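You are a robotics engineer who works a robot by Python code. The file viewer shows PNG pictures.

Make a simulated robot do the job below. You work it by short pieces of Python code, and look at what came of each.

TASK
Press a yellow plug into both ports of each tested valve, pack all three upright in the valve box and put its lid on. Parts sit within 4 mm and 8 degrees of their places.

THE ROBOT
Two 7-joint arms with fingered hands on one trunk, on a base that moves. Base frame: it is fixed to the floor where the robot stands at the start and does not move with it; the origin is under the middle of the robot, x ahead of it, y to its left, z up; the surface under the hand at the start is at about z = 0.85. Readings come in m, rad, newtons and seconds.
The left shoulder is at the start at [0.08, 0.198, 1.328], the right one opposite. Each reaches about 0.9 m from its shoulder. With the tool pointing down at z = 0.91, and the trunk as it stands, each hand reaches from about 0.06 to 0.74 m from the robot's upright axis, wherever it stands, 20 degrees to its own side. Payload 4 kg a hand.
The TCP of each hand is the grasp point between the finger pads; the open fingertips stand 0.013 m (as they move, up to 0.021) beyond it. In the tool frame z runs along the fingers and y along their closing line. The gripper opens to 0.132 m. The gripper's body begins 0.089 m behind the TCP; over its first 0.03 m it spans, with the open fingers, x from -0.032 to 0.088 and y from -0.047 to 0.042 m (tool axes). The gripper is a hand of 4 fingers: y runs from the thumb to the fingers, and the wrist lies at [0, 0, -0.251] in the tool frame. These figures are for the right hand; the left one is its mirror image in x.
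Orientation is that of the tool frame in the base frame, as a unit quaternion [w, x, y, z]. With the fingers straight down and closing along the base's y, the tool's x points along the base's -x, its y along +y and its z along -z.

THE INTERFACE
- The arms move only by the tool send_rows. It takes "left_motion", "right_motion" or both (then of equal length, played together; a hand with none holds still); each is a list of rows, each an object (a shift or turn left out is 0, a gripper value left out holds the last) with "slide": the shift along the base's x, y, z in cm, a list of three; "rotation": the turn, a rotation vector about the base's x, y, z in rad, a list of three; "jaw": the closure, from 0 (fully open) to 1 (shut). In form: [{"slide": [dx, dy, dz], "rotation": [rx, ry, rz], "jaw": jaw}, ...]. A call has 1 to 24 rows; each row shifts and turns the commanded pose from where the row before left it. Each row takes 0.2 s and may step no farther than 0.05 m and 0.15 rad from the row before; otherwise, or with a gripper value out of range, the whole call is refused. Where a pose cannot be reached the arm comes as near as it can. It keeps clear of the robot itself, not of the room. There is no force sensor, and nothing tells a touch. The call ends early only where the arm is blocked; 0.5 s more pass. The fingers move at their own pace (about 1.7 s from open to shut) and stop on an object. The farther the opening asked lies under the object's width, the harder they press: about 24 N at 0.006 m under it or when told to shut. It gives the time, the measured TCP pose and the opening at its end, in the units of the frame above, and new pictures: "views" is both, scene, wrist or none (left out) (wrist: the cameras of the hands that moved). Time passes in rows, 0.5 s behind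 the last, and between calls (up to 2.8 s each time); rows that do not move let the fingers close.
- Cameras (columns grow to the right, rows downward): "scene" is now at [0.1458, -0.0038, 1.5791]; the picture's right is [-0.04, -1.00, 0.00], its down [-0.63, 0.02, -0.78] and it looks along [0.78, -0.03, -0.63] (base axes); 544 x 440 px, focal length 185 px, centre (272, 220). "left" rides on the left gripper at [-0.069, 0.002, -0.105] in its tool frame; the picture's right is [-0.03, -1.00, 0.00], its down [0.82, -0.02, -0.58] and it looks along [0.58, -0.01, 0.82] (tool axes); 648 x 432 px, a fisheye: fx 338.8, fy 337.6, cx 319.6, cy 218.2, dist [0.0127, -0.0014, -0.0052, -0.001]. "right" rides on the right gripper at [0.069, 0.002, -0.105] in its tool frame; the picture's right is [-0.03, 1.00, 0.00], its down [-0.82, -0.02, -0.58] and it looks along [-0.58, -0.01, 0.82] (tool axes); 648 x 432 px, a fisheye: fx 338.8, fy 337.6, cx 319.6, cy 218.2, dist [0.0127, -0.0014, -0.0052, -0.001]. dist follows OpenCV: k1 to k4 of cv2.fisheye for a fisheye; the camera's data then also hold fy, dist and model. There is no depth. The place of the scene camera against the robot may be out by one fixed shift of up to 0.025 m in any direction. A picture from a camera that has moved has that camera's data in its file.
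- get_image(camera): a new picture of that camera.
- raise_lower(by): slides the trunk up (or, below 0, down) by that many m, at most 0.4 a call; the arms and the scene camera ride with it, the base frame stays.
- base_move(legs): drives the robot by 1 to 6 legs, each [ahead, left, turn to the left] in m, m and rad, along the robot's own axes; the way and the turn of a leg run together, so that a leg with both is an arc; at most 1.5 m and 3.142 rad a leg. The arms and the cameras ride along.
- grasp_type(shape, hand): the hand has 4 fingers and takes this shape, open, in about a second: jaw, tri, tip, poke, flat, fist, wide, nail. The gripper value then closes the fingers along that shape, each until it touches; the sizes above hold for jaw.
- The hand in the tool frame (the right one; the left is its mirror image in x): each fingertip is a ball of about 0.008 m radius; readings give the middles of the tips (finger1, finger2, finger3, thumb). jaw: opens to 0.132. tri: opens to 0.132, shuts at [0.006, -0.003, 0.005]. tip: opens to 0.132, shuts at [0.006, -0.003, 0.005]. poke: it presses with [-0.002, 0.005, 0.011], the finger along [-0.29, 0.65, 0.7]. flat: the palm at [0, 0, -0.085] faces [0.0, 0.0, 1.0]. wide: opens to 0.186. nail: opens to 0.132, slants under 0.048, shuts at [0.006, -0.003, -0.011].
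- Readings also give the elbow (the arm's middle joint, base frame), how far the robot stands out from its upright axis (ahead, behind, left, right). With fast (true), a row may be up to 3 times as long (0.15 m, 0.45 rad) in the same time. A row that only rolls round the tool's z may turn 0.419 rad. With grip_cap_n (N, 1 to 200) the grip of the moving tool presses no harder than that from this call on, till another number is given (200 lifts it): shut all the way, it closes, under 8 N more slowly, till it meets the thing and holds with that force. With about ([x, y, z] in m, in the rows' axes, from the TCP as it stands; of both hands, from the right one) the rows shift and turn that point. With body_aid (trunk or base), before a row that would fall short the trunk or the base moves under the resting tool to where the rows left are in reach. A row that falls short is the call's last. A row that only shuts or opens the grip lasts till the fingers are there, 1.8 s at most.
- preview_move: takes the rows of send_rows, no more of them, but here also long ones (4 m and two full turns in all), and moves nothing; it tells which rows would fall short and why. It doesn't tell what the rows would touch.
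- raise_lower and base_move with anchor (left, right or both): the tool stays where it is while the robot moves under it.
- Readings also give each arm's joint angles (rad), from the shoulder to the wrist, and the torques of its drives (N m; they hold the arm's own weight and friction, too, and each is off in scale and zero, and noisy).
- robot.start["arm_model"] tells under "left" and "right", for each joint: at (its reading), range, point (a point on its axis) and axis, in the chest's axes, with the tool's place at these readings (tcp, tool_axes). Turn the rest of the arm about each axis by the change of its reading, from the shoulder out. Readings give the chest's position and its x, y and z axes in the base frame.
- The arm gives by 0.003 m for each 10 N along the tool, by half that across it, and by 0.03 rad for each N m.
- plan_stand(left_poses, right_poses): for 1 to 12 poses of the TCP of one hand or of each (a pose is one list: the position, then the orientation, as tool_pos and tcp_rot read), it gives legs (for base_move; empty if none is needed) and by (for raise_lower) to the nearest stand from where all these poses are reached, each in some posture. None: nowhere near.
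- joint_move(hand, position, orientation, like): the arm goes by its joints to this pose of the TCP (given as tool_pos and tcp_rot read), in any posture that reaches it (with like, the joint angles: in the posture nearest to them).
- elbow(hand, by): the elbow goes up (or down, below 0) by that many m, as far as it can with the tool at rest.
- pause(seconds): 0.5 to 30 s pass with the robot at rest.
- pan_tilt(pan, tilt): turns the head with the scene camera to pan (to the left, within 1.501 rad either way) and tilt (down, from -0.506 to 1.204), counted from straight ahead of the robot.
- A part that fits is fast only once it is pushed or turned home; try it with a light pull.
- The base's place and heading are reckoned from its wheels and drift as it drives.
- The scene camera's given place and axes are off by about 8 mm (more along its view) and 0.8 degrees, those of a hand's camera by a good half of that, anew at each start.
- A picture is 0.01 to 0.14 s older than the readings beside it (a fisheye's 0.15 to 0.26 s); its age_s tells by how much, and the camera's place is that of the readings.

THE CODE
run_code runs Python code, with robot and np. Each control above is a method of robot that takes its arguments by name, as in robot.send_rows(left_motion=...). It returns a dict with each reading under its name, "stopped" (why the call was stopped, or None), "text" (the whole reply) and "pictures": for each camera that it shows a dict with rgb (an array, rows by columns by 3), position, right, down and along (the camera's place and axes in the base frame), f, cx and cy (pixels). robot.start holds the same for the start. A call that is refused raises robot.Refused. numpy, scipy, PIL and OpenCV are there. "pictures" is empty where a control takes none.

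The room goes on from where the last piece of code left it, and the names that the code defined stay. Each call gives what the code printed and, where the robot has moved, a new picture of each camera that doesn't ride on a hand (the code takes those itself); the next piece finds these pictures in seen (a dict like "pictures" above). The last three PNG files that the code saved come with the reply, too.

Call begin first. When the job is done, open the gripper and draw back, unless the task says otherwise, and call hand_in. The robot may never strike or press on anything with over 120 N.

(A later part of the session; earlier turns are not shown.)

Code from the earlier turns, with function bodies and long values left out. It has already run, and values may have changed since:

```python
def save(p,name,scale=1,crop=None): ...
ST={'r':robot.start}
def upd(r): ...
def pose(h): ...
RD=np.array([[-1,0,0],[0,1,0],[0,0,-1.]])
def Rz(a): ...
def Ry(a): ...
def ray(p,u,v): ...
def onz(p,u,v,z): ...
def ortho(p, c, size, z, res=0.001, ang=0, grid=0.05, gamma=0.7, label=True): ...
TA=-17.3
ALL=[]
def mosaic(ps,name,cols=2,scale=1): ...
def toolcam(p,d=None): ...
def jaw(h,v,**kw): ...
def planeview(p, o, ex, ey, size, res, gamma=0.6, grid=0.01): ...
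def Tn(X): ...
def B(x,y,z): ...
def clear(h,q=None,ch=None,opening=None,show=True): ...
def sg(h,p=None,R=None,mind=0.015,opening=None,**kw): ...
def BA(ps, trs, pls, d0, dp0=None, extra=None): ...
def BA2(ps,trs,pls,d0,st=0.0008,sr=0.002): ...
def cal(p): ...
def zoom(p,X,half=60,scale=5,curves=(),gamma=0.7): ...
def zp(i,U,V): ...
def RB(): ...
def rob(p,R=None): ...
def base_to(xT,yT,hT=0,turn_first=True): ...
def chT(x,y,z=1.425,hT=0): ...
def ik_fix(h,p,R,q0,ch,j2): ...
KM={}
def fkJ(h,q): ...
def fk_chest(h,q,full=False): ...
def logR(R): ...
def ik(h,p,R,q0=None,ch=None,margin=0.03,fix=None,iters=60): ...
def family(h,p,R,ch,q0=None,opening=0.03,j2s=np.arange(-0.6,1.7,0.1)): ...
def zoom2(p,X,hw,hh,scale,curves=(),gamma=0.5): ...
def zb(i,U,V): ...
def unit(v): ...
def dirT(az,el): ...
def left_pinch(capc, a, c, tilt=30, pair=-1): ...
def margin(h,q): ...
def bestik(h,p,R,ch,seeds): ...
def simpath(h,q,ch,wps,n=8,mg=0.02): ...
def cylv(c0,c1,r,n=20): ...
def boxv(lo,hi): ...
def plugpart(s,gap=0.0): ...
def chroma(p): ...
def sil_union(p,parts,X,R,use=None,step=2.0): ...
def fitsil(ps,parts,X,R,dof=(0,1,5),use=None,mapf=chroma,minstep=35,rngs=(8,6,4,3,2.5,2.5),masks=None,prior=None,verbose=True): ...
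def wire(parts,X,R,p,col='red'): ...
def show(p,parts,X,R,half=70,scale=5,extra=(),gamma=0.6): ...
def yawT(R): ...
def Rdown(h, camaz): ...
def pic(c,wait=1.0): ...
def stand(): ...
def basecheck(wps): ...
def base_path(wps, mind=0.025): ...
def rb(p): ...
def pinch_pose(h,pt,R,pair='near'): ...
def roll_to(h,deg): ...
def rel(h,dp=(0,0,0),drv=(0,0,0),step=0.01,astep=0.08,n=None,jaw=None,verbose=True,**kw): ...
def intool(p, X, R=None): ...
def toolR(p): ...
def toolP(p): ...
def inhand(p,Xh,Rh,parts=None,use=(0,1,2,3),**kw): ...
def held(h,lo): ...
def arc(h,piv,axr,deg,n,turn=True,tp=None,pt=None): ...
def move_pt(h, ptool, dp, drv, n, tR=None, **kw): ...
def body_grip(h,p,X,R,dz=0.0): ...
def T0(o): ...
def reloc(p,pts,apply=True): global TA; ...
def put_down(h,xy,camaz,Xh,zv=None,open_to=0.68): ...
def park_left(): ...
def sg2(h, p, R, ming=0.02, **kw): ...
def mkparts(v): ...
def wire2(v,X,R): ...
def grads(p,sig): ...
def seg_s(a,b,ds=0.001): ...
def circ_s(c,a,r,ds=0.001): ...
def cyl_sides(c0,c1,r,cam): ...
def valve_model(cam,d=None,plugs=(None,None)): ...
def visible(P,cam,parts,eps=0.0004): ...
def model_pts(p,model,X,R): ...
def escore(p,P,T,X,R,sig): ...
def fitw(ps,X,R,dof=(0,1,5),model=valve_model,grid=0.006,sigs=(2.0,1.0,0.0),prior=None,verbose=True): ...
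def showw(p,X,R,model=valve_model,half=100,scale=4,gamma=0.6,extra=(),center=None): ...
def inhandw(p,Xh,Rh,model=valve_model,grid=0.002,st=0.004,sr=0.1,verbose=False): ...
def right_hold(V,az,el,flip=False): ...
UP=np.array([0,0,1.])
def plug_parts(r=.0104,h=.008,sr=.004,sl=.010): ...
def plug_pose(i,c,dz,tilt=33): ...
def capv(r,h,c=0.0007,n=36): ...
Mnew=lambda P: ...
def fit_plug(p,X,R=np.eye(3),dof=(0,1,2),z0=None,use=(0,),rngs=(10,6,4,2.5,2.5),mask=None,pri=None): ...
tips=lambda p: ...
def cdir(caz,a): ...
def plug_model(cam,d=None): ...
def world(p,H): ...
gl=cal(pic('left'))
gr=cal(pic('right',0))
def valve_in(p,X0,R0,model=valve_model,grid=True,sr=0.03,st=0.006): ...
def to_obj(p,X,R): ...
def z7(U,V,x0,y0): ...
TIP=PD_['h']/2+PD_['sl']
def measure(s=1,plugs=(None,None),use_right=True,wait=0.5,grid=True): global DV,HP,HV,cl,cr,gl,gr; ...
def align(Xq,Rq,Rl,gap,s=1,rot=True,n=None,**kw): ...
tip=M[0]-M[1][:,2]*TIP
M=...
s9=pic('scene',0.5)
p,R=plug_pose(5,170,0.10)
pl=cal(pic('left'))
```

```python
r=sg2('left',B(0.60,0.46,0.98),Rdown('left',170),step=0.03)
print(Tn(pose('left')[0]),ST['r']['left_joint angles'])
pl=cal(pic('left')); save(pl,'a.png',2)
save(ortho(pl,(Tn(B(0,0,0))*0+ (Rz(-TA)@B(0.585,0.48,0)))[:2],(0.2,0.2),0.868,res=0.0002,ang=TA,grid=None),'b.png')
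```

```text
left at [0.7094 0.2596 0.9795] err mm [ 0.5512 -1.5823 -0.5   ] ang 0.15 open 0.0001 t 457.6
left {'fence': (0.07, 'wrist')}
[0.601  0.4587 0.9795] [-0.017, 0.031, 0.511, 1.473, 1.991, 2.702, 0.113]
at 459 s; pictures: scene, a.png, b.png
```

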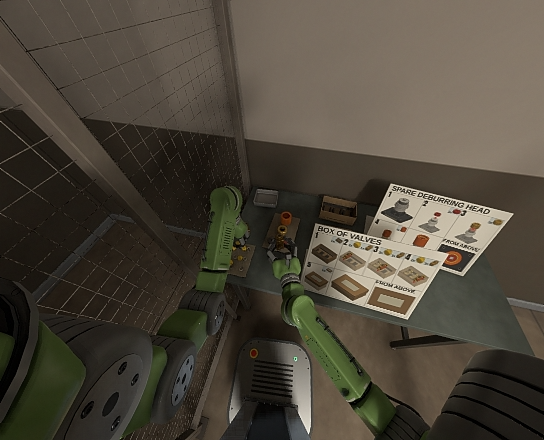

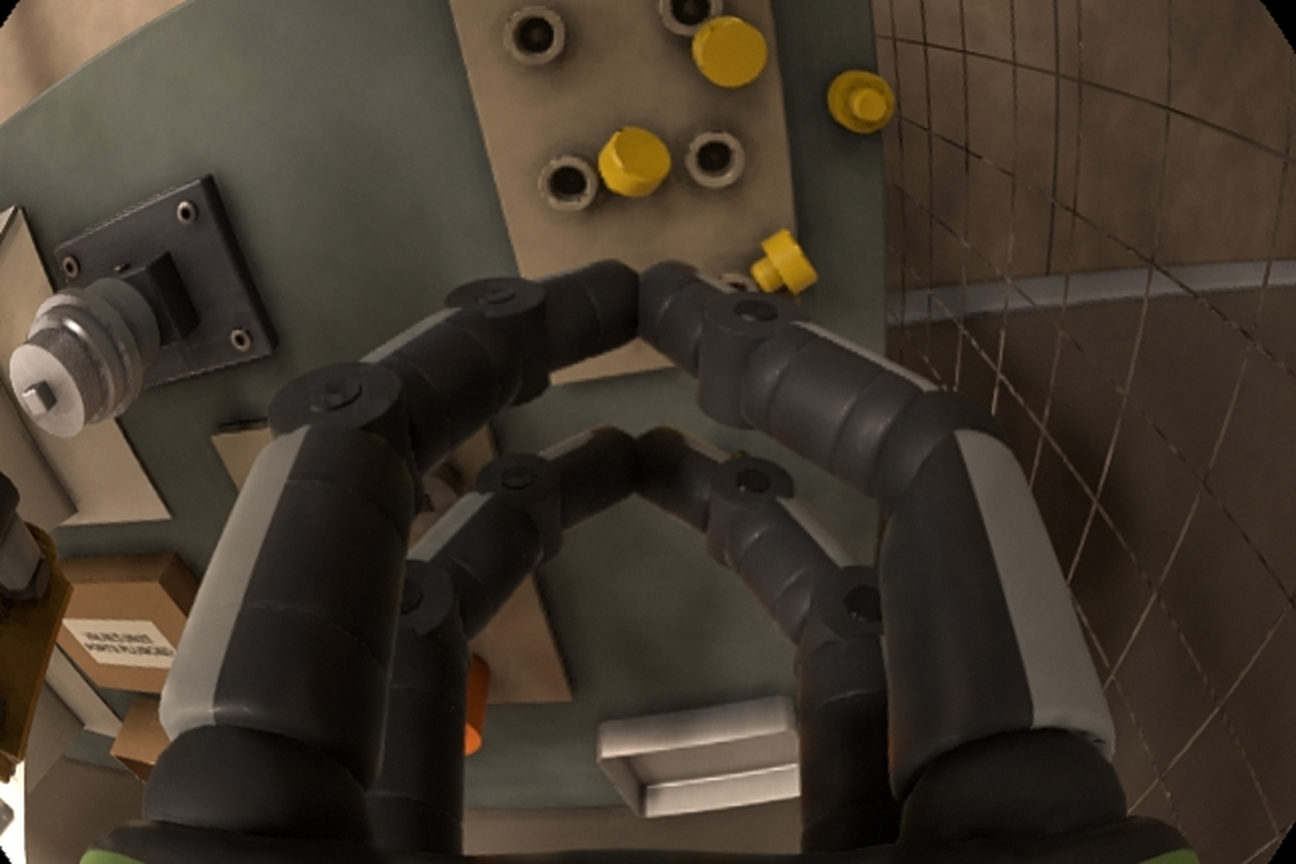

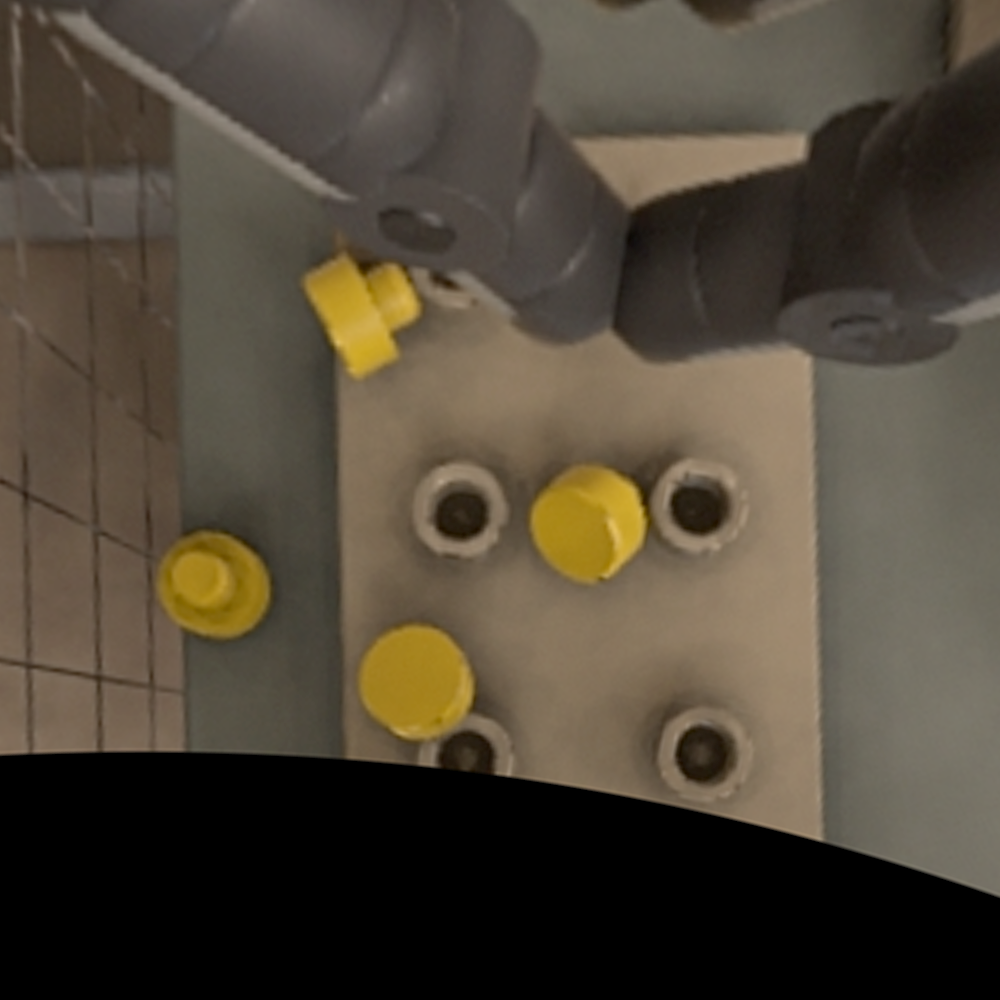

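```python
pl0=pl
tc=toolcam(pl0)
def onx(p,u,v,x):
    w=ray(p,u,v); return p['position']+w*(x-p['position'][0])/w[0]
for nm,(U,V) in {'hubR':(755,312),'hubL':(494,296),'midL':(335,395),'farhubR':(752,481),'farhubL':(515,476),'farmidR':(862,600)}.items():
    print(nm,(onx(tc,U/2-.25,V/2-.25,-0.027 if 'far' not in nm else 0.009)*1000).round(1))
jaw('left',0.45,grip_cap_n=8)
r=sg2('left',B(0.585,0.47,0.945),Rdown('left',180),step=0.02)
pA=cal(pic('left')); save(pA,'a.png',2)
r=sg2('left',B(0.635,0.47,0.945),Rdown('left',180),step=0.02)
pB=cal(pic('left')); save(pB,'b.png',2)
```

```text
hubR [-27.  -16.9 -16.6]
hubL [-27.   21.2 -12.5]
midL [-27.   35.5 -40.5]
farhubR [  9.  -21.5 -10.5]
farhubL [  9.   21.1 -10.3]
farmidR [  9.  -35.  -39.2]
left jaw 0.45 open 0.0723 [[-0.0179, 0.045, 0.0048], [0.018, 0.0443, 0.005], [0.0174, -0.0439, 0.0068], [-0.0194, -0.0438, 0.0052]]
left at [0.6954 0.2772 0.945 ] err mm [-2.1356  1.9816  0.    ] ang 0.5 open 0.0724 t 460.5
left {'fence': (0.057, 'finger')}
left at [0.7476 0.2575 0.9456] err mm [ 2.3631 -2.7323  0.6   ] ang 0.26 open 0.0724 t 462.5
left {'fence': (0.06, 'finger')}
at 464 s; pictures: scene, a.png, b.png
```

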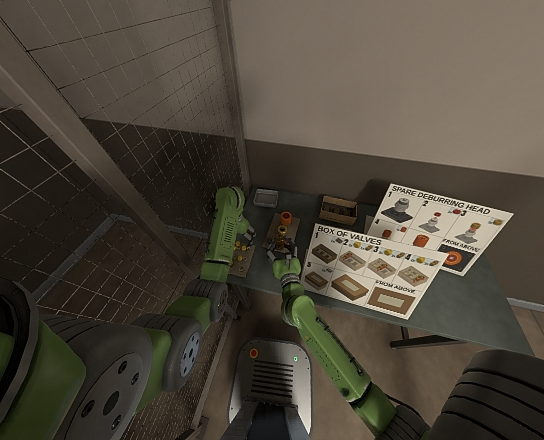

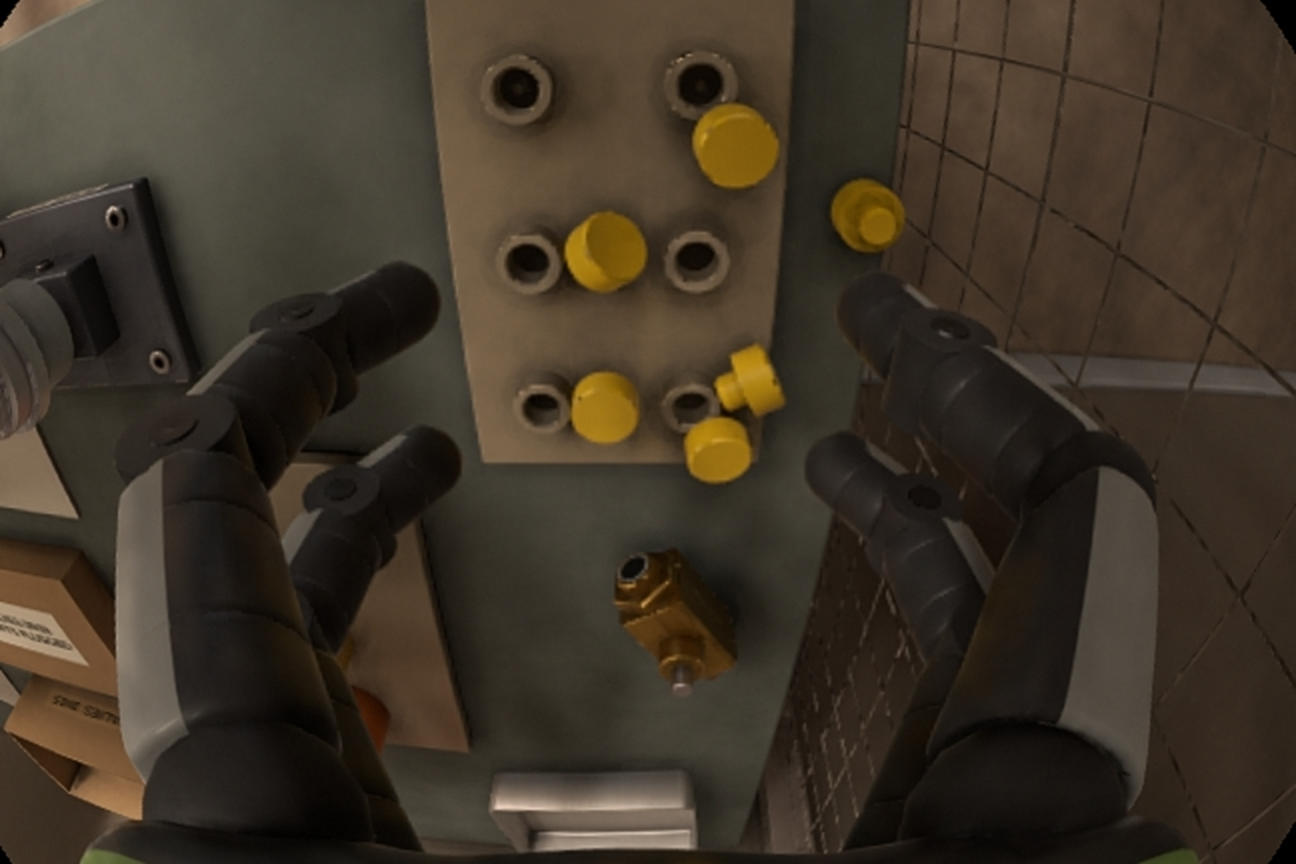

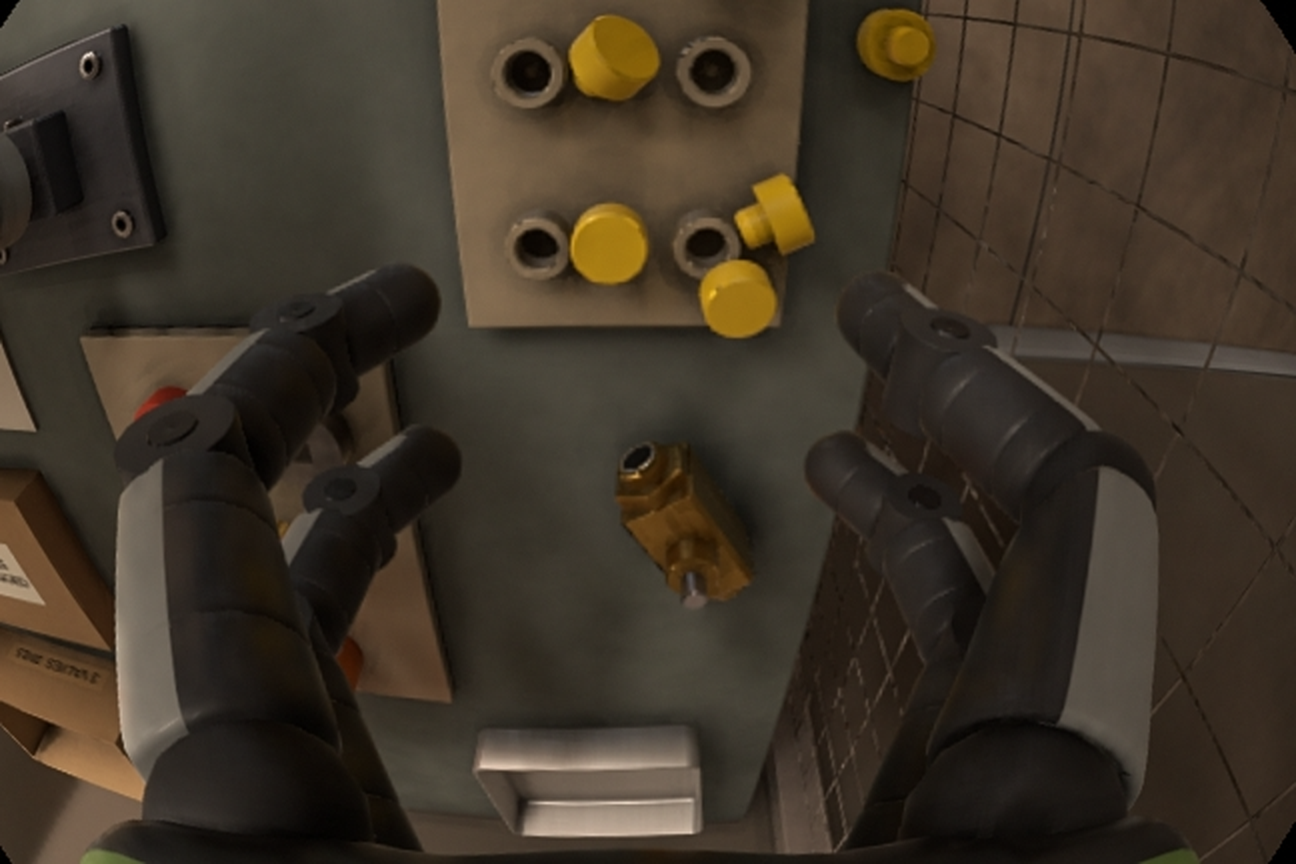

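```python
def axR(a):
    a=unit(np.array(a,float)); x=unit(np.cross([0.3,0.9,0.1],a)); return np.stack([x,np.cross(a,x),a],1)
init={'4':((736,146),0.8715,UP),'3':((606,251),0.868,dirT(100,40)),'1':((605,407),0.8715,UP),'0':((718,450),0.8715,UP),'S':((757,381),0.8676,dirT(112,0)),'A':((867,214),0.857,-UP)}
PL={}
ims=[]
for k,((U,V),z,a) in init.items():
    X=onz(pA,U/2-.25,V/2-.25,z); R=axR(a)
    dof=(0,1) if k in '410A' else (0,1,2,3,4,5)
    X,R=fitw([pA],X,R,dof=dof,model=plug_model,grid=0.002,sigs=(1.0,0.0,0.0),prior=lambda X,R,z=z:0.01*((X[2]-z)/0.002)**2)
    PL[k]=(X,R); ax=Rz(-TA)@R[:,2]; print(k,Tn(X),'axis az',np.degrees(np.arctan2(ax[1],ax[0])).round(1),'el',np.degrees(np.arcsin(ax[2])).round(1))
    ims.append(showw(pA,X,R,plug_model,35,6))
mosaic(ims,'a.png',3)
mosaic([showw(pB,*PL[k],None,35,6) for k in ['S','3','A']]+[showw(pl0,*PL[k],None,35,6) for k in ['S','3','A']],'b.png',3)
```

```text
score 0.399
4 [0.5492 0.4953 0.8715] axis az 0.0 el 90.0
score 0.513
3 [0.5814 0.4616 0.8688] axis az 135.6 el 35.0
score 0.45
1 [0.6325 0.4609 0.8715] axis az 0.0 el 90.0
score 0.5
0 [0.6485 0.4978 0.8715] axis az 0.0 el 90.0
score 0.49
S [0.623  0.5088 0.8681] axis az 117.2 el -2.1
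score 0.371
A [0.5688 0.5376 0.857 ] axis az 0.0 el -90.0
at 464 s; pictures: a.png, b.png
```

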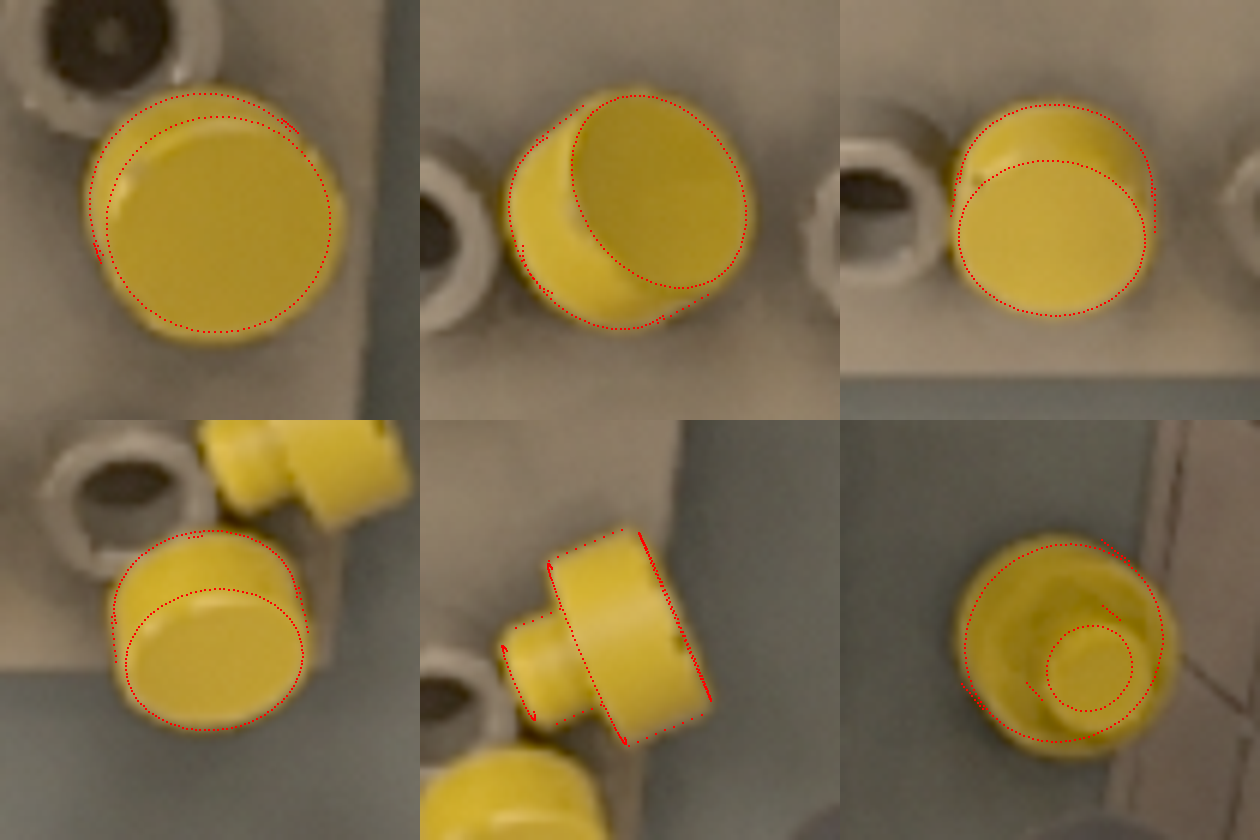

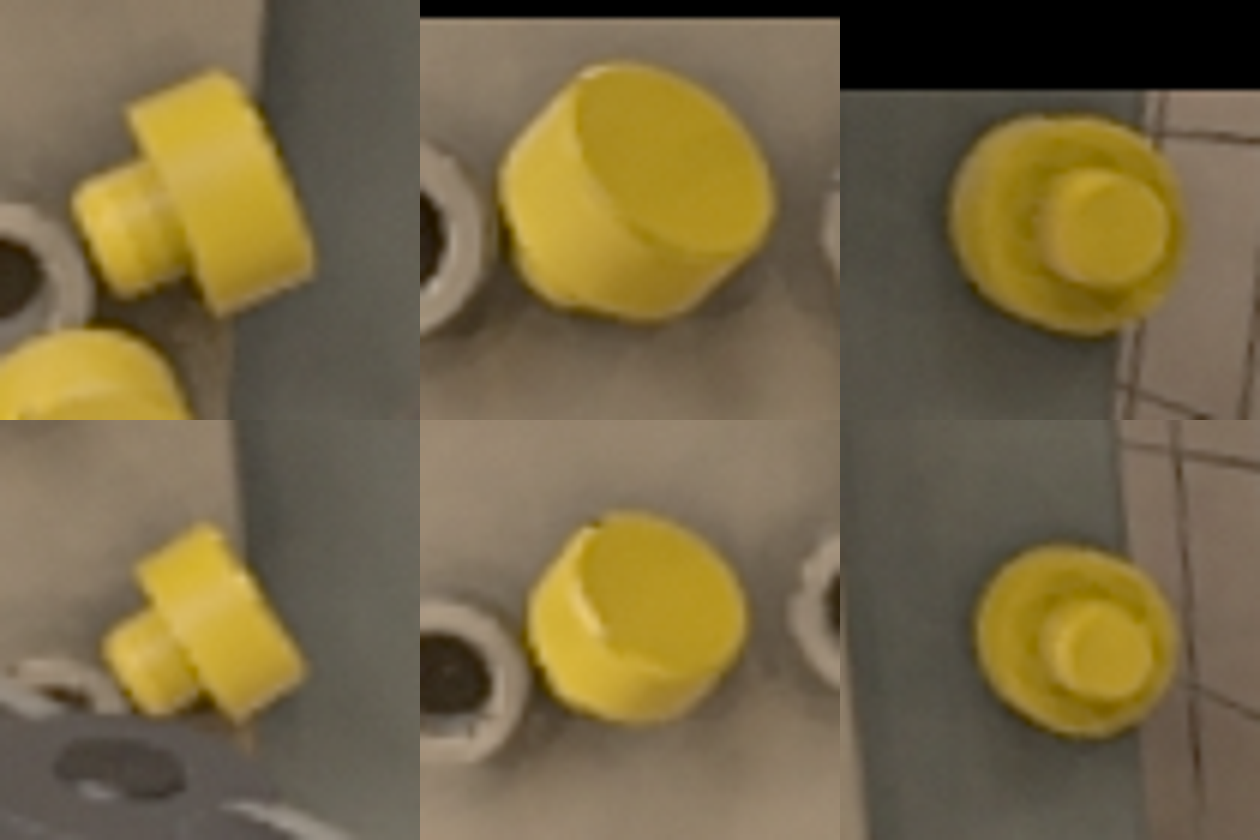

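```python
def finger_pts(o):
    yt=o/2+0.008; P=[];r=[]
    for x in (-0.018,0.018):
        for s in (-1,1):
            a=np.array([x,s*yt,0.005]);b=np.array([x,s*(yt+0.0145),-0.0105]);c=np.array([x,s*(0.035+ (yt-0.006)*0.7),-0.040]);d=np.array([x,s*0.034,-0.085])
            for t in np.linspace(0,1,5): P.append(a+(b-a)*t); r.append(0.0075+0.0015*t*t)
            for t in np.linspace(0,1,6)[1:]: P.append(b+(c-b)*t); r.append(0.009+0.002*t)
            for t in np.linspace(0,1,5)[1:]: P.append(c+(d-c)*t); r.append(0.012)
    return np.array(P),np.array(r)
def cyl_d(P,X,a,r,h0,h1):
    v=P-X; h=v@a; rr=np.linalg.norm(v-np.outer(h,a),axis=1); dh=np.maximum(h0-h,h-h1); dr=rr-r
    return np.where((dh<0)&(dr<0),np.maximum(dh,dr),np.hypot(np.maximum(dh,0),np.maximum(dr,0)))
RINGS=[(x,y) for x in (0.535,0.585,0.635) for y in (0.439,0.487)]
def fclear(p,R,skip,os=(0.034,0.026,0.018)):
    out={}
    for o in os:
        P,r=finger_pts(o); P=P@R.T+p; T=Tn(P); D={}
        for k,(X,Rk) in PL.items():
            if k in skip: continue
            D['p'+k]=np.minimum(cyl_d(P,X,Rk[:,2],0.0106,-0.0052,0.0052),cyl_d(P,X,Rk[:,2],0.0057,-0.0132,0))-r
        D['ring']=np.min([cyl_d(P,B(x,y,0.857),UP,0.0095,0,0.008) for x,y in RINGS],axis=0)-r
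        q=np.abs(T-[0.585,0.461,0.8545])-[0.08,0.049,0.0025]; D['board']=np.linalg.norm(np.maximum(q,0),axis=1)-r
        D['fence']=0.59-T[:,1]-r; D['table']=T[:,2]-0.852-r
        for k,d in D.items(): out[k]=min(out.get(k,9),d.min())
    return {k:round(v*1000,1) for k,v in sorted(out.items(),key=lambda kv:kv[1])[:4]}
q0=np.array(ST['r']['left_joint angles']); print(q0, KM['left'][7].T)
for c in (230,245,260,270,280,295):
    for tilt in (10,20,30):
        p,R=left_pinch(PL['A'][0]+[0,0,0.0025],UP,dirT(c,0),tilt); q,e=ik('left',p,R,q0,margin=0.05)
        cl_=clear('left',q,opening=0.034,show=False)
        print(c,tilt,fclear(p,R,'A'),q.round(2),round(e,4),cl_['fence'])
```

```text
[-0.005  0.227  0.269  1.405  2.21   2.433  0.497] [[-1.8675 -1.1519 -0.4538  0.0349 -2.8623 -2.8623 -3.002 ]
 [ 1.8675  2.1642  1.6581  2.5656  2.8623  2.8623  3.002 ]]
230 10 {'fence': np.float64(-10.8), 'table': np.float64(-0.0), 'board': np.float64(3.1), 'pS': np.float64(5.7)} [0.15 0.08 0.06 1.6  2.42 1.94 1.5 ] 0.0 (-0.009, 'finger')
230 20 {'fence': np.float64(-3.8), 'table': np.float64(-0.0), 'board': np.float64(2.6), 'pS': np.float64(7.2)} [ 0.08 -0.02  0.04  1.71  2.4   1.75  1.67] 0.0 (-0.001, 'finger')
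230 30 {'table': np.float64(-0.0), 'fence': np.float64(0.1), 'board': np.float64(2.1), 'ring': np.float64(5.2)} [ 0.   -0.1   0.01  1.78  2.34  1.54  1.87] 0.0 (0.002, 'finger')
245 10 {'fence': np.float64(-4.0), 'table': np.float64(-0.0), 'pS': np.float64(3.0), 'board': np.float64(8.4)} [0.14 0.1  0.05 1.59 2.36 1.98 1.75] 0.0 (-0.003, 'finger')
245 20 {'table': np.float64(-0.0), 'fence': np.float64(0.9), 'pS': np.float64(2.4), 'board': np.float64(7.3)} [0.04 0.02 0.04 1.67 2.28 1.84 1.92] 0.0 (0.001, 'finger')
245 30 {'table': np.float64(-0.0), 'pS': np.float64(2.4), 'fence': np.float64(5.5), 'board': np.float64(6.0)} [-0.06 -0.03  0.01  1.71  2.17  1.7   2.1 ] 0.0 (0.004, 'finger')
260 10 {'table': np.float64(-0.0), 'fence': np.float64(4.3), 'pS': np.float64(7.3), 'board': np.float64(15.1)} [0.13 0.12 0.04 1.57 2.3  2.03 1.99] 0.0 (0.003, 'finger')
260 20 {'table': np.float64(-0.0), 'pS': np.float64(4.0), 'fence': np.float64(7.3), 'board': np.float64(13.7)} [0.02 0.08 0.03 1.61 2.18 1.95 2.14] 0.0 (0.005, 'finger')
260 30 {'table': np.float64(-0.0), 'pS': np.float64(0.8), 'fence': np.float64(9.9), 'board': np.float64(11.6)} [-0.09  0.05  0.01  1.62  2.04  1.87  2.29] 0.0 (0.007, 'finger')
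270 10 {'table': np.float64(-0.0), 'fence': np.float64(9.5), 'pS': np.float64(12.5), 'board': np.float64(20.0)} [0.12 0.14 0.03 1.56 2.27 2.07 2.15] 0.0 (0.006, 'palm')
270 20 {'table': np.float64(-0.0), 'pS': np.float64(8.3), 'fence': np.float64(11.1), 'p4': np.float64(17.8)} [0.01 0.11 0.02 1.57 2.12 2.02 2.27] 0.0 (0.009, 'finger')
270 30 {'table': np.float64(-0.0), 'pS': np.float64(3.6), 'p4': np.float64(13.5), 'fence': np.float64(13.7)} [-0.1   0.11  0.    1.55  1.96  1.99  2.4 ] 0.0 (0.011, 'finger')
280 10 {'table': np.float64(-0.0), 'fence': np.float64(4.3), 'board': np.float64(15.1), 'p4': np.float64(15.6)} [0.12 0.16 0.02 1.55 2.24 2.11 2.3 ] 0.0 (0.003, 'finger')
280 20 {'table': np.float64(-0.0), 'fence': np.float64(7.3), 'p4': np.float64(11.7), 'board': np.float64(13.7)} [0.01 0.16 0.01 1.53 2.07 2.1  2.4 ] 0.0 (0.005, 'finger')
280 30 {'table': np.float64(-0.0), 'p4': np.float64(7.2), 'pS': np.float64(8.3), 'fence': np.float64(9.9)} [-0.09  0.18 -0.    1.48  1.9   2.1   2.49] 0.0 (0.007, 'finger')
295 10 {'fence': np.float64(-4.0), 'table': np.float64(-0.0), 'p4': np.float64(6.9), 'board': np.float64(8.4)} [0.12 0.19 0.01 1.53 2.21 2.17 2.52] 0.0 (-0.003, 'finger')
295 20 {'table': np.float64(-0.0), 'fence': np.float64(0.9), 'p4': np.float64(3.2), 'board': np.float64(7.3)} [ 0.02  0.22 -0.    1.46  2.02  2.21  2.58] 0.0 (0.001, 'finger')
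295 30 {'p4': np.float64(-1.1), 'table': np.float64(-0.0), 'fence': np.float64(5.5), 'board': np.float64(6.0)} [-0.08  0.27 -0.02  1.36  1.84  2.24  2.64] 0.0 (0.004, 'finger')
at 464 s; pictures: none, as the robot has not moved
```

```python
from scipy.ndimage import gaussian_filter
def pv(p,y,xc=0.68,zc=0.93,size=(0.16,0.12)):
    im=planeview(p,B(xc,y,zc),dirT(0,0),-UP,size,0.0005,grid=None).astype(float).mean(2); return im-gaussian_filter(im,5)
for y in np.arange(0.57,0.63,0.004):
    a,b=pv(pA,y,0.62,0.87,(0.08,0.10)),pv(pB,y,0.62,0.87,(0.08,0.10)); c=pv(pl0,y,0.62,0.87,(0.08,0.10))
    f=lambda a,b:(np.clip(a,-8,8)*np.clip(b,-8,8)).mean().round(2)
    print(round(y,3),f(a,b),f(a,c),f(b,c))
mosaic([planeview(p,B(0.62,0.594,0.87),dirT(0,0),-UP,(0.2,0.2),0.0005) for p in (pA,pB,pl0)],'a.png',3)
for p,pts in ((pA,[(905,100),(890,250),(860,400)]),(pB,[(920,20),(900,200),(860,420)])):
    print([Tn(onz(p,U/2,V/2,0.852)).round(4) for U,V in pts])
```

```text
0.57 -0.04 0.2 1.07
0.574 0.73 0.78 1.11
0.578 1.25 1.01 0.73
0.582 0.2 0.52 -0.09
0.586 1.79 -0.25 -0.61
0.59 1.34 -0.29 1.56
0.594 0.37 0.57 2.25
0.598 0.33 0.8 0.85
0.602 0.19 0.26 -0.0
0.606 0.14 0.11 -0.09
0.61 0.18 -0.13 0.1
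0.614 -0.01 -0.5 0.43
0.618 -0.21 -0.87 0.56
0.622 -0.3 -0.95 0.27
0.626 0.32 -0.61 0.27
0.63 0.65 -0.13 0.34
[array([0.5343, 0.5486, 0.852 ]), array([0.5829, 0.5511, 0.852 ]), array([0.6399, 0.5511, 0.852 ])]
[array([0.5613, 0.5482, 0.852 ]), array([0.618, 0.55 , 0.852]), array([0.701 , 0.5523, 0.852 ])]
at 464 s; pictures: a.png
```

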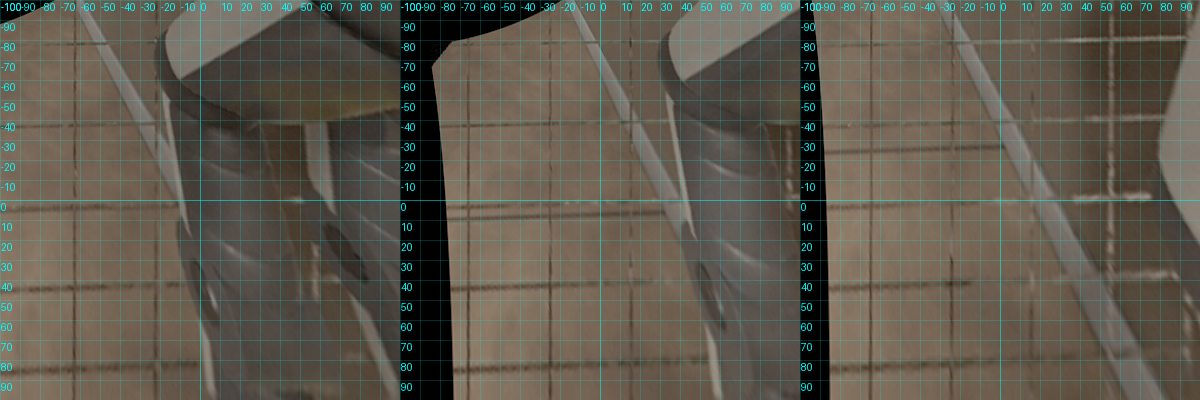

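```python
NT=np.array([-0.018,0,0.005])
def jv(o): return float(np.clip(1-o/0.132,0,1))
def see_plug(k,z=None,sz=0.001,dof=(0,1,2),grid=0.004,wait=0.6,X=None,R=None,name='a.png'):
    global gp
    gp=cal(pic('left',wait)); X0,R0=PL[k] if X is None else (X,R); z=X0[2] if z is None else z
    X,R=fitw([gp],X0,R0,dof=dof,model=plug_model,grid=grid,sigs=(1.0,0.0,0.0),prior=lambda X,R:0.004*((X[2]-z)/sz)**2+0.003*np.sum((logR(R@R0.T)/0.1)**2))
    PL[k]=(X,R); tip=toolP(gp)+toolR(gp)@NT; d=X-tip; y=toolR(gp)[:,1]; c=np.cross(y,UP); c=unit(c)*np.sign(-c@toolR(gp)[:,0]+1e-9-c@toolR(gp)[:,2])
    print(k,'T',Tn(X),'plug-tip mm: camside %.1f closing %.1f up %.1f'%(d@c*1000,d@y*1000,d[2]*1000),'in tool',(intool(gp,X)*1000).round(1),'axis',(Rz(-TA)@R[:,2]).round(3))
    ft=np.array(gp['r']['left_fingertips']); ex=[toolP(gp)+ft@toolR(gp).T]
    mosaic([showw(gp,X,R,plug_model,70,5),showw(gp,X,R,None,175,2)],name)
    return d
jaw('left',jv(0.034),grip_cap_n=5)
p,R=left_pinch(PL['A'][0]+[0,0,0.003],UP,dirT(272,0),25)
r=sg2('left',B(0.575,0.48,0.96),R,step=0.02,astep=0.1)
r=sg('left',p+[0,0,0.035],R,step=0.01,mind=0.005)
d=see_plug('A',0.857)
```

```text
left jaw 0.7424242424242424 open 0.0326 [[-0.0185, 0.0218, 0.0049], [0.0179, 0.0237, 0.0031], [0.0183, -0.0217, 0.0045], [-0.0192, -0.0224, 0.0047]]
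left at [0.6917 0.291  0.9592] err mm [ 0.7075  3.2442 -0.8   ] ang 0.51 open 0.0333 t 468.8
left {'fence': (0.079, 'finger')}
left at [0.7068 0.358  0.9056] err mm [ 0.6981 -0.2345 -1.5387] ang 0.21 open 0.0333 t 471.1
left {'fence': (0.009, 'finger')}
score 0.42
A T [0.5698 0.5392 0.8559] plug-tip mm: camside -3.2 closing 1.4 up -37.4 in tool [-30.8   1.4  40.3] axis [ 0.  0. -1.]
at 472 s; pictures: scene, a.png
```

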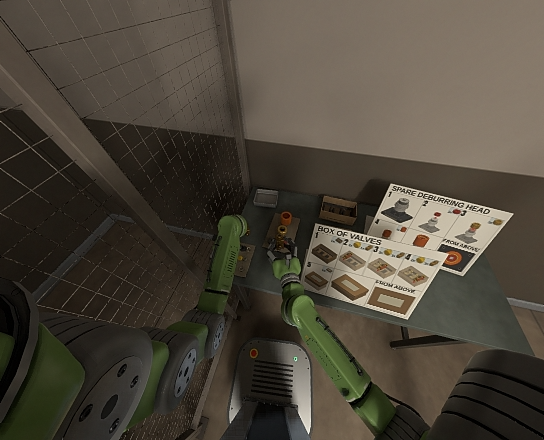

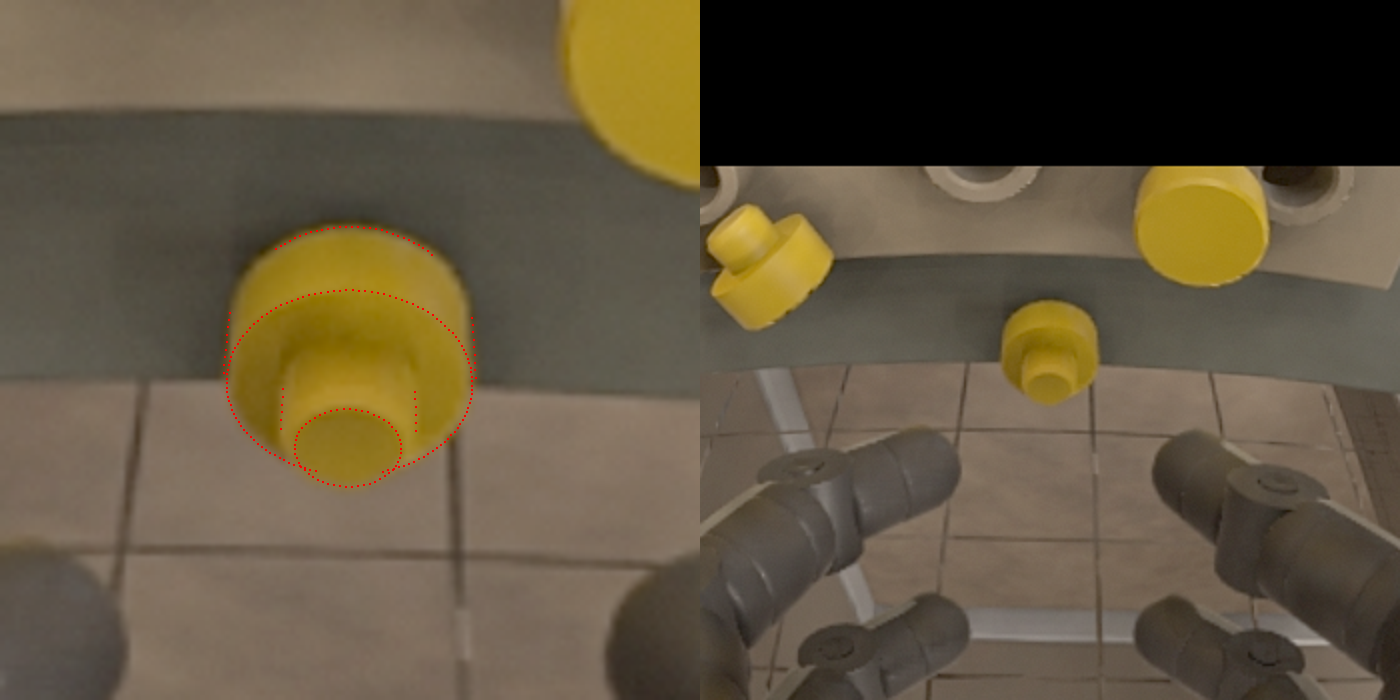

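```python
rel('left',d+[0,0,0.011]+dirT(272,0)*0.0007,step=0.006)
d=see_plug('A',0.8565)
```

```text
left T [0.5701 0.5522 0.88  ] moved-cmd mm [ 0.8 -1.2  0.9] open 0.0333 t 473.0
score 0.387
A T [0.5698 0.5407 0.855 ] plug-tip mm: camside -2.0 closing 0.0 up -11.9 in tool [-21.2   0.   16.6] axis [ 0.  0. -1.]
at 474 s; pictures: scene, a.png
```

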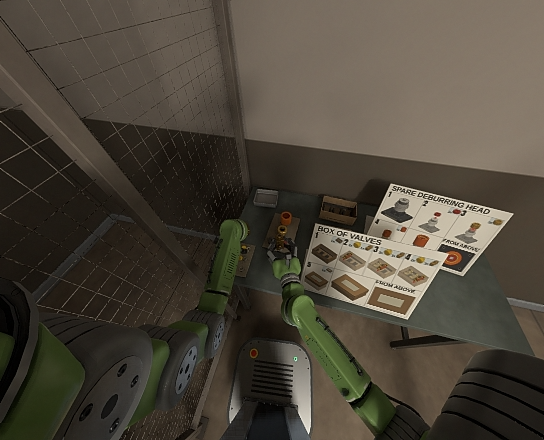

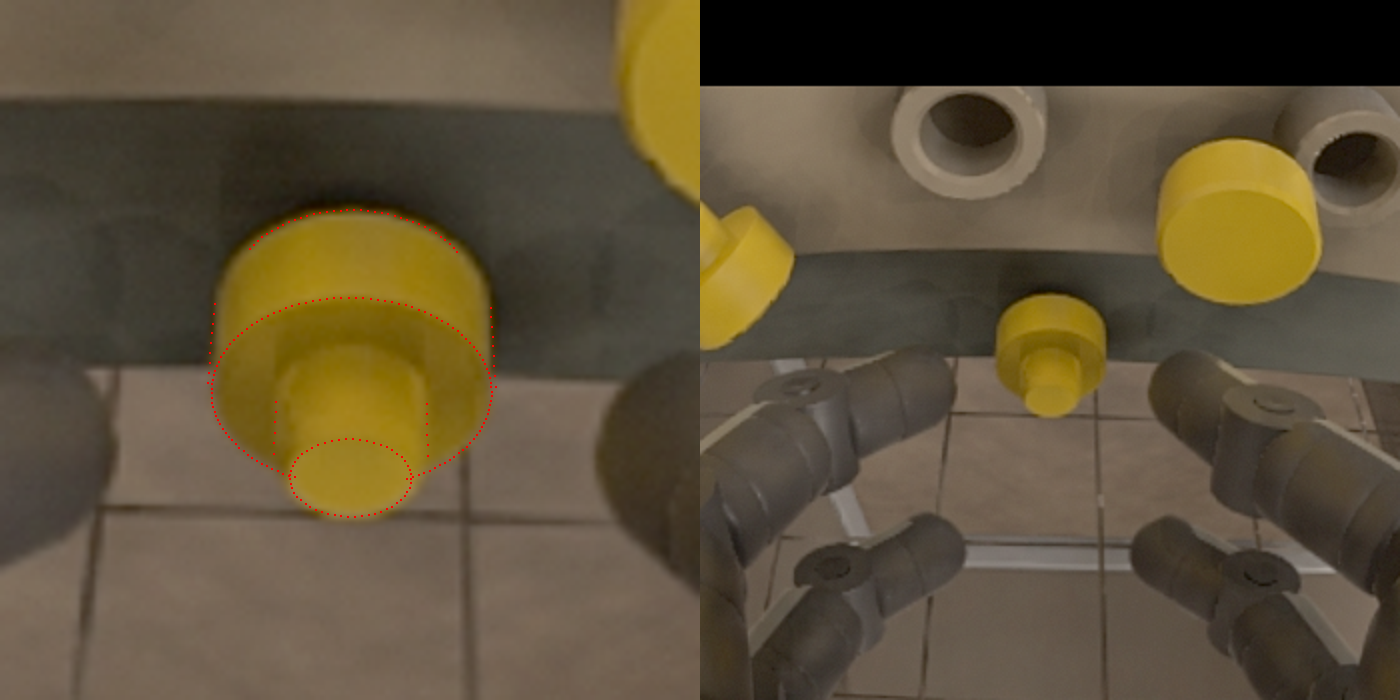

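```python
rel('left',np.array([0,0,-0.0085])-dirT(272,0)*0.0005,step=0.004)
jaw('left',jv(0.024),grip_cap_n=5)
d=see_plug('A',0.857,sz=0.0005)
```

```text
left T [0.5691 0.554  0.8729] moved-cmd mm [-0.5  1.5  1.3] open 0.0339 t 474.5
left jaw 0.8181818181818181 open 0.0217 [[-0.0185, 0.0173, 0.0042], [0.017, 0.0139, 0.0025], [0.0184, -0.0129, 0.0027], [-0.0177, -0.0167, 0.0031]]
score 0.376
A T [0.5691 0.5392 0.8566] plug-tip mm: camside -1.5 closing 0.3 up -4.3 in tool [-18.4   0.3   9.6] axis [ 0.  0. -1.]
at 476 s; pictures: scene, a.png
```

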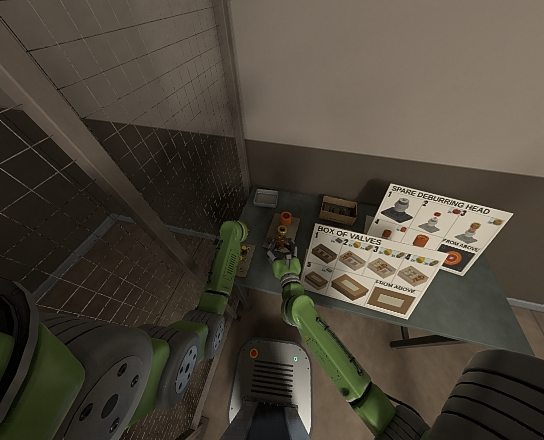

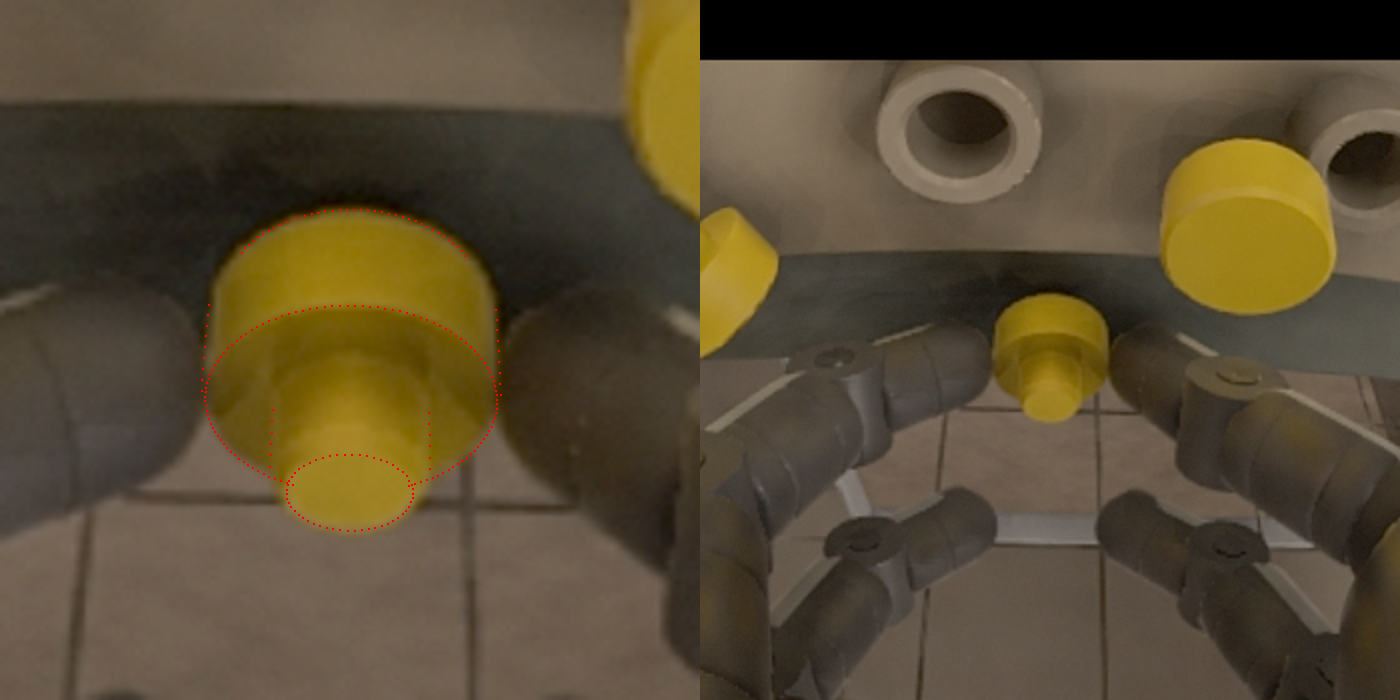

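```python
for i in range(3):
    r=upd(robot.pause(seconds=0.5)); print(r['left_opening'],r['left_fingertips'],Tn(pose('left')[0]))
print([ (p['r']['left_opening'],p['r']['left_fingertips']) for p in ALL[-3:]])
```

```text
0.0231 [[-0.0184, 0.0183, 0.0057], [0.0178, 0.0184, 0.005], [0.0183, -0.0187, 0.0056], [-0.0185, -0.0192, 0.0048]] [0.5683 0.5527 0.8727]
0.0231 [[-0.0184, 0.0183, 0.0057], [0.0178, 0.0184, 0.005], [0.0183, -0.0187, 0.0056], [-0.0185, -0.0192, 0.0048]] [0.5683 0.5527 0.8727]
0.0231 [[-0.0184, 0.0183, 0.0057], [0.0178, 0.0184, 0.005], [0.0183, -0.0187, 0.0056], [-0.0185, -0.0192, 0.0048]] [0.5683 0.5527 0.8727]
[(0.0333, [[-0.0181, 0.025, 0.005], [0.0184, 0.0249, 0.0048], [0.0183, -0.0246, 0.0054], [-0.0195, -0.0249, 0.0064]]), (0.0333, [[-0.0181, 0.025, 0.005], [0.0184, 0.0249, 0.0048], [0.0183, -0.0246, 0.0054], [-0.0195, -0.0249, 0.0064]]), (0.0219, [[-0.0184, 0.0183, 0.0057], [0.0178, 0.0184, 0.005], [0.0178, -0.0181, 0.0054], [-0.0178, -0.0179, 0.0049]])]
at 477 s; pictures: scene
```

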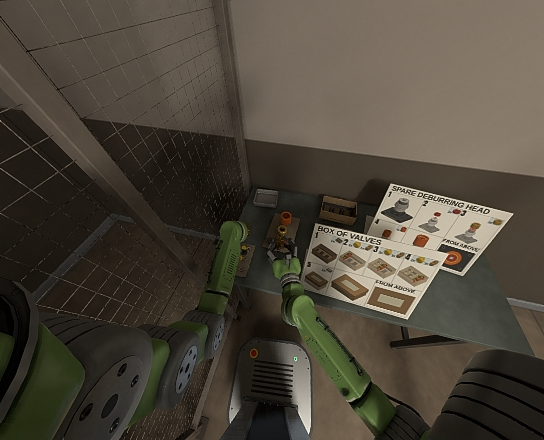

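```python
rel('left',np.array([0,0,-0.002])-dirT(272,0)*0.0003,n=2)
d=see_plug('A',0.857,sz=0.0005,name='b.png')
jaw('left',jv(0.0175),grip_cap_n=5)
for i in range(3):
    r=upd(robot.pause(seconds=0.5)); print(r['left_opening'],r['left_fingertips'],Tn(pose('left')[0]))
d=see_plug('A',0.857,sz=0.0005,wait=0)
```

```text
left T [0.5693 0.5529 0.8721] moved-cmd mm [ 0.9 -0.4  1.4] open 0.0238 t 478.0
score 0.382
A T [0.5696 0.5405 0.8566] plug-tip mm: camside -0.9 closing -0.8 up -3.6 in tool [-18.7  -0.8   8.6] axis [ 0.  0. -1.]
left jaw 0.8674242424242424 open 0.0197 [[-0.0187, 0.0161, 0.0034], [0.018, 0.0109, 0.0013], [0.0171, -0.0084, 0.0031], [-0.0178, -0.0161, 0.004]]
0.0185 [[-0.018, 0.0172, 0.0047], [0.018, 0.0109, 0.0013], [0.0171, -0.0084, 0.0031], [-0.0184, -0.0159, 0.0054]] [0.5702 0.5531 0.8725]
0.0179 [[-0.0182, 0.0166, 0.0051], [0.0184, 0.0125, 0.003], [0.0183, -0.0099, 0.0031], [-0.0184, -0.0159, 0.0054]] [0.5703 0.5531 0.8726]
0.0186 [[-0.0182, 0.0168, 0.0041], [0.0182, 0.0137, 0.0036], [0.0177, -0.0122, 0.0041], [-0.0184, -0.0159, 0.0054]] [0.5706 0.5517 0.872 ]
score 0.324
A T [0.5706 0.5404 0.8566] plug-tip mm: camside -1.1 closing -0.1 up -3.6 in tool [-18.5  -0.1   8.7] axis [ 0.  0. -1.]
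at 481 s; pictures: scene, b.png, a.png
```

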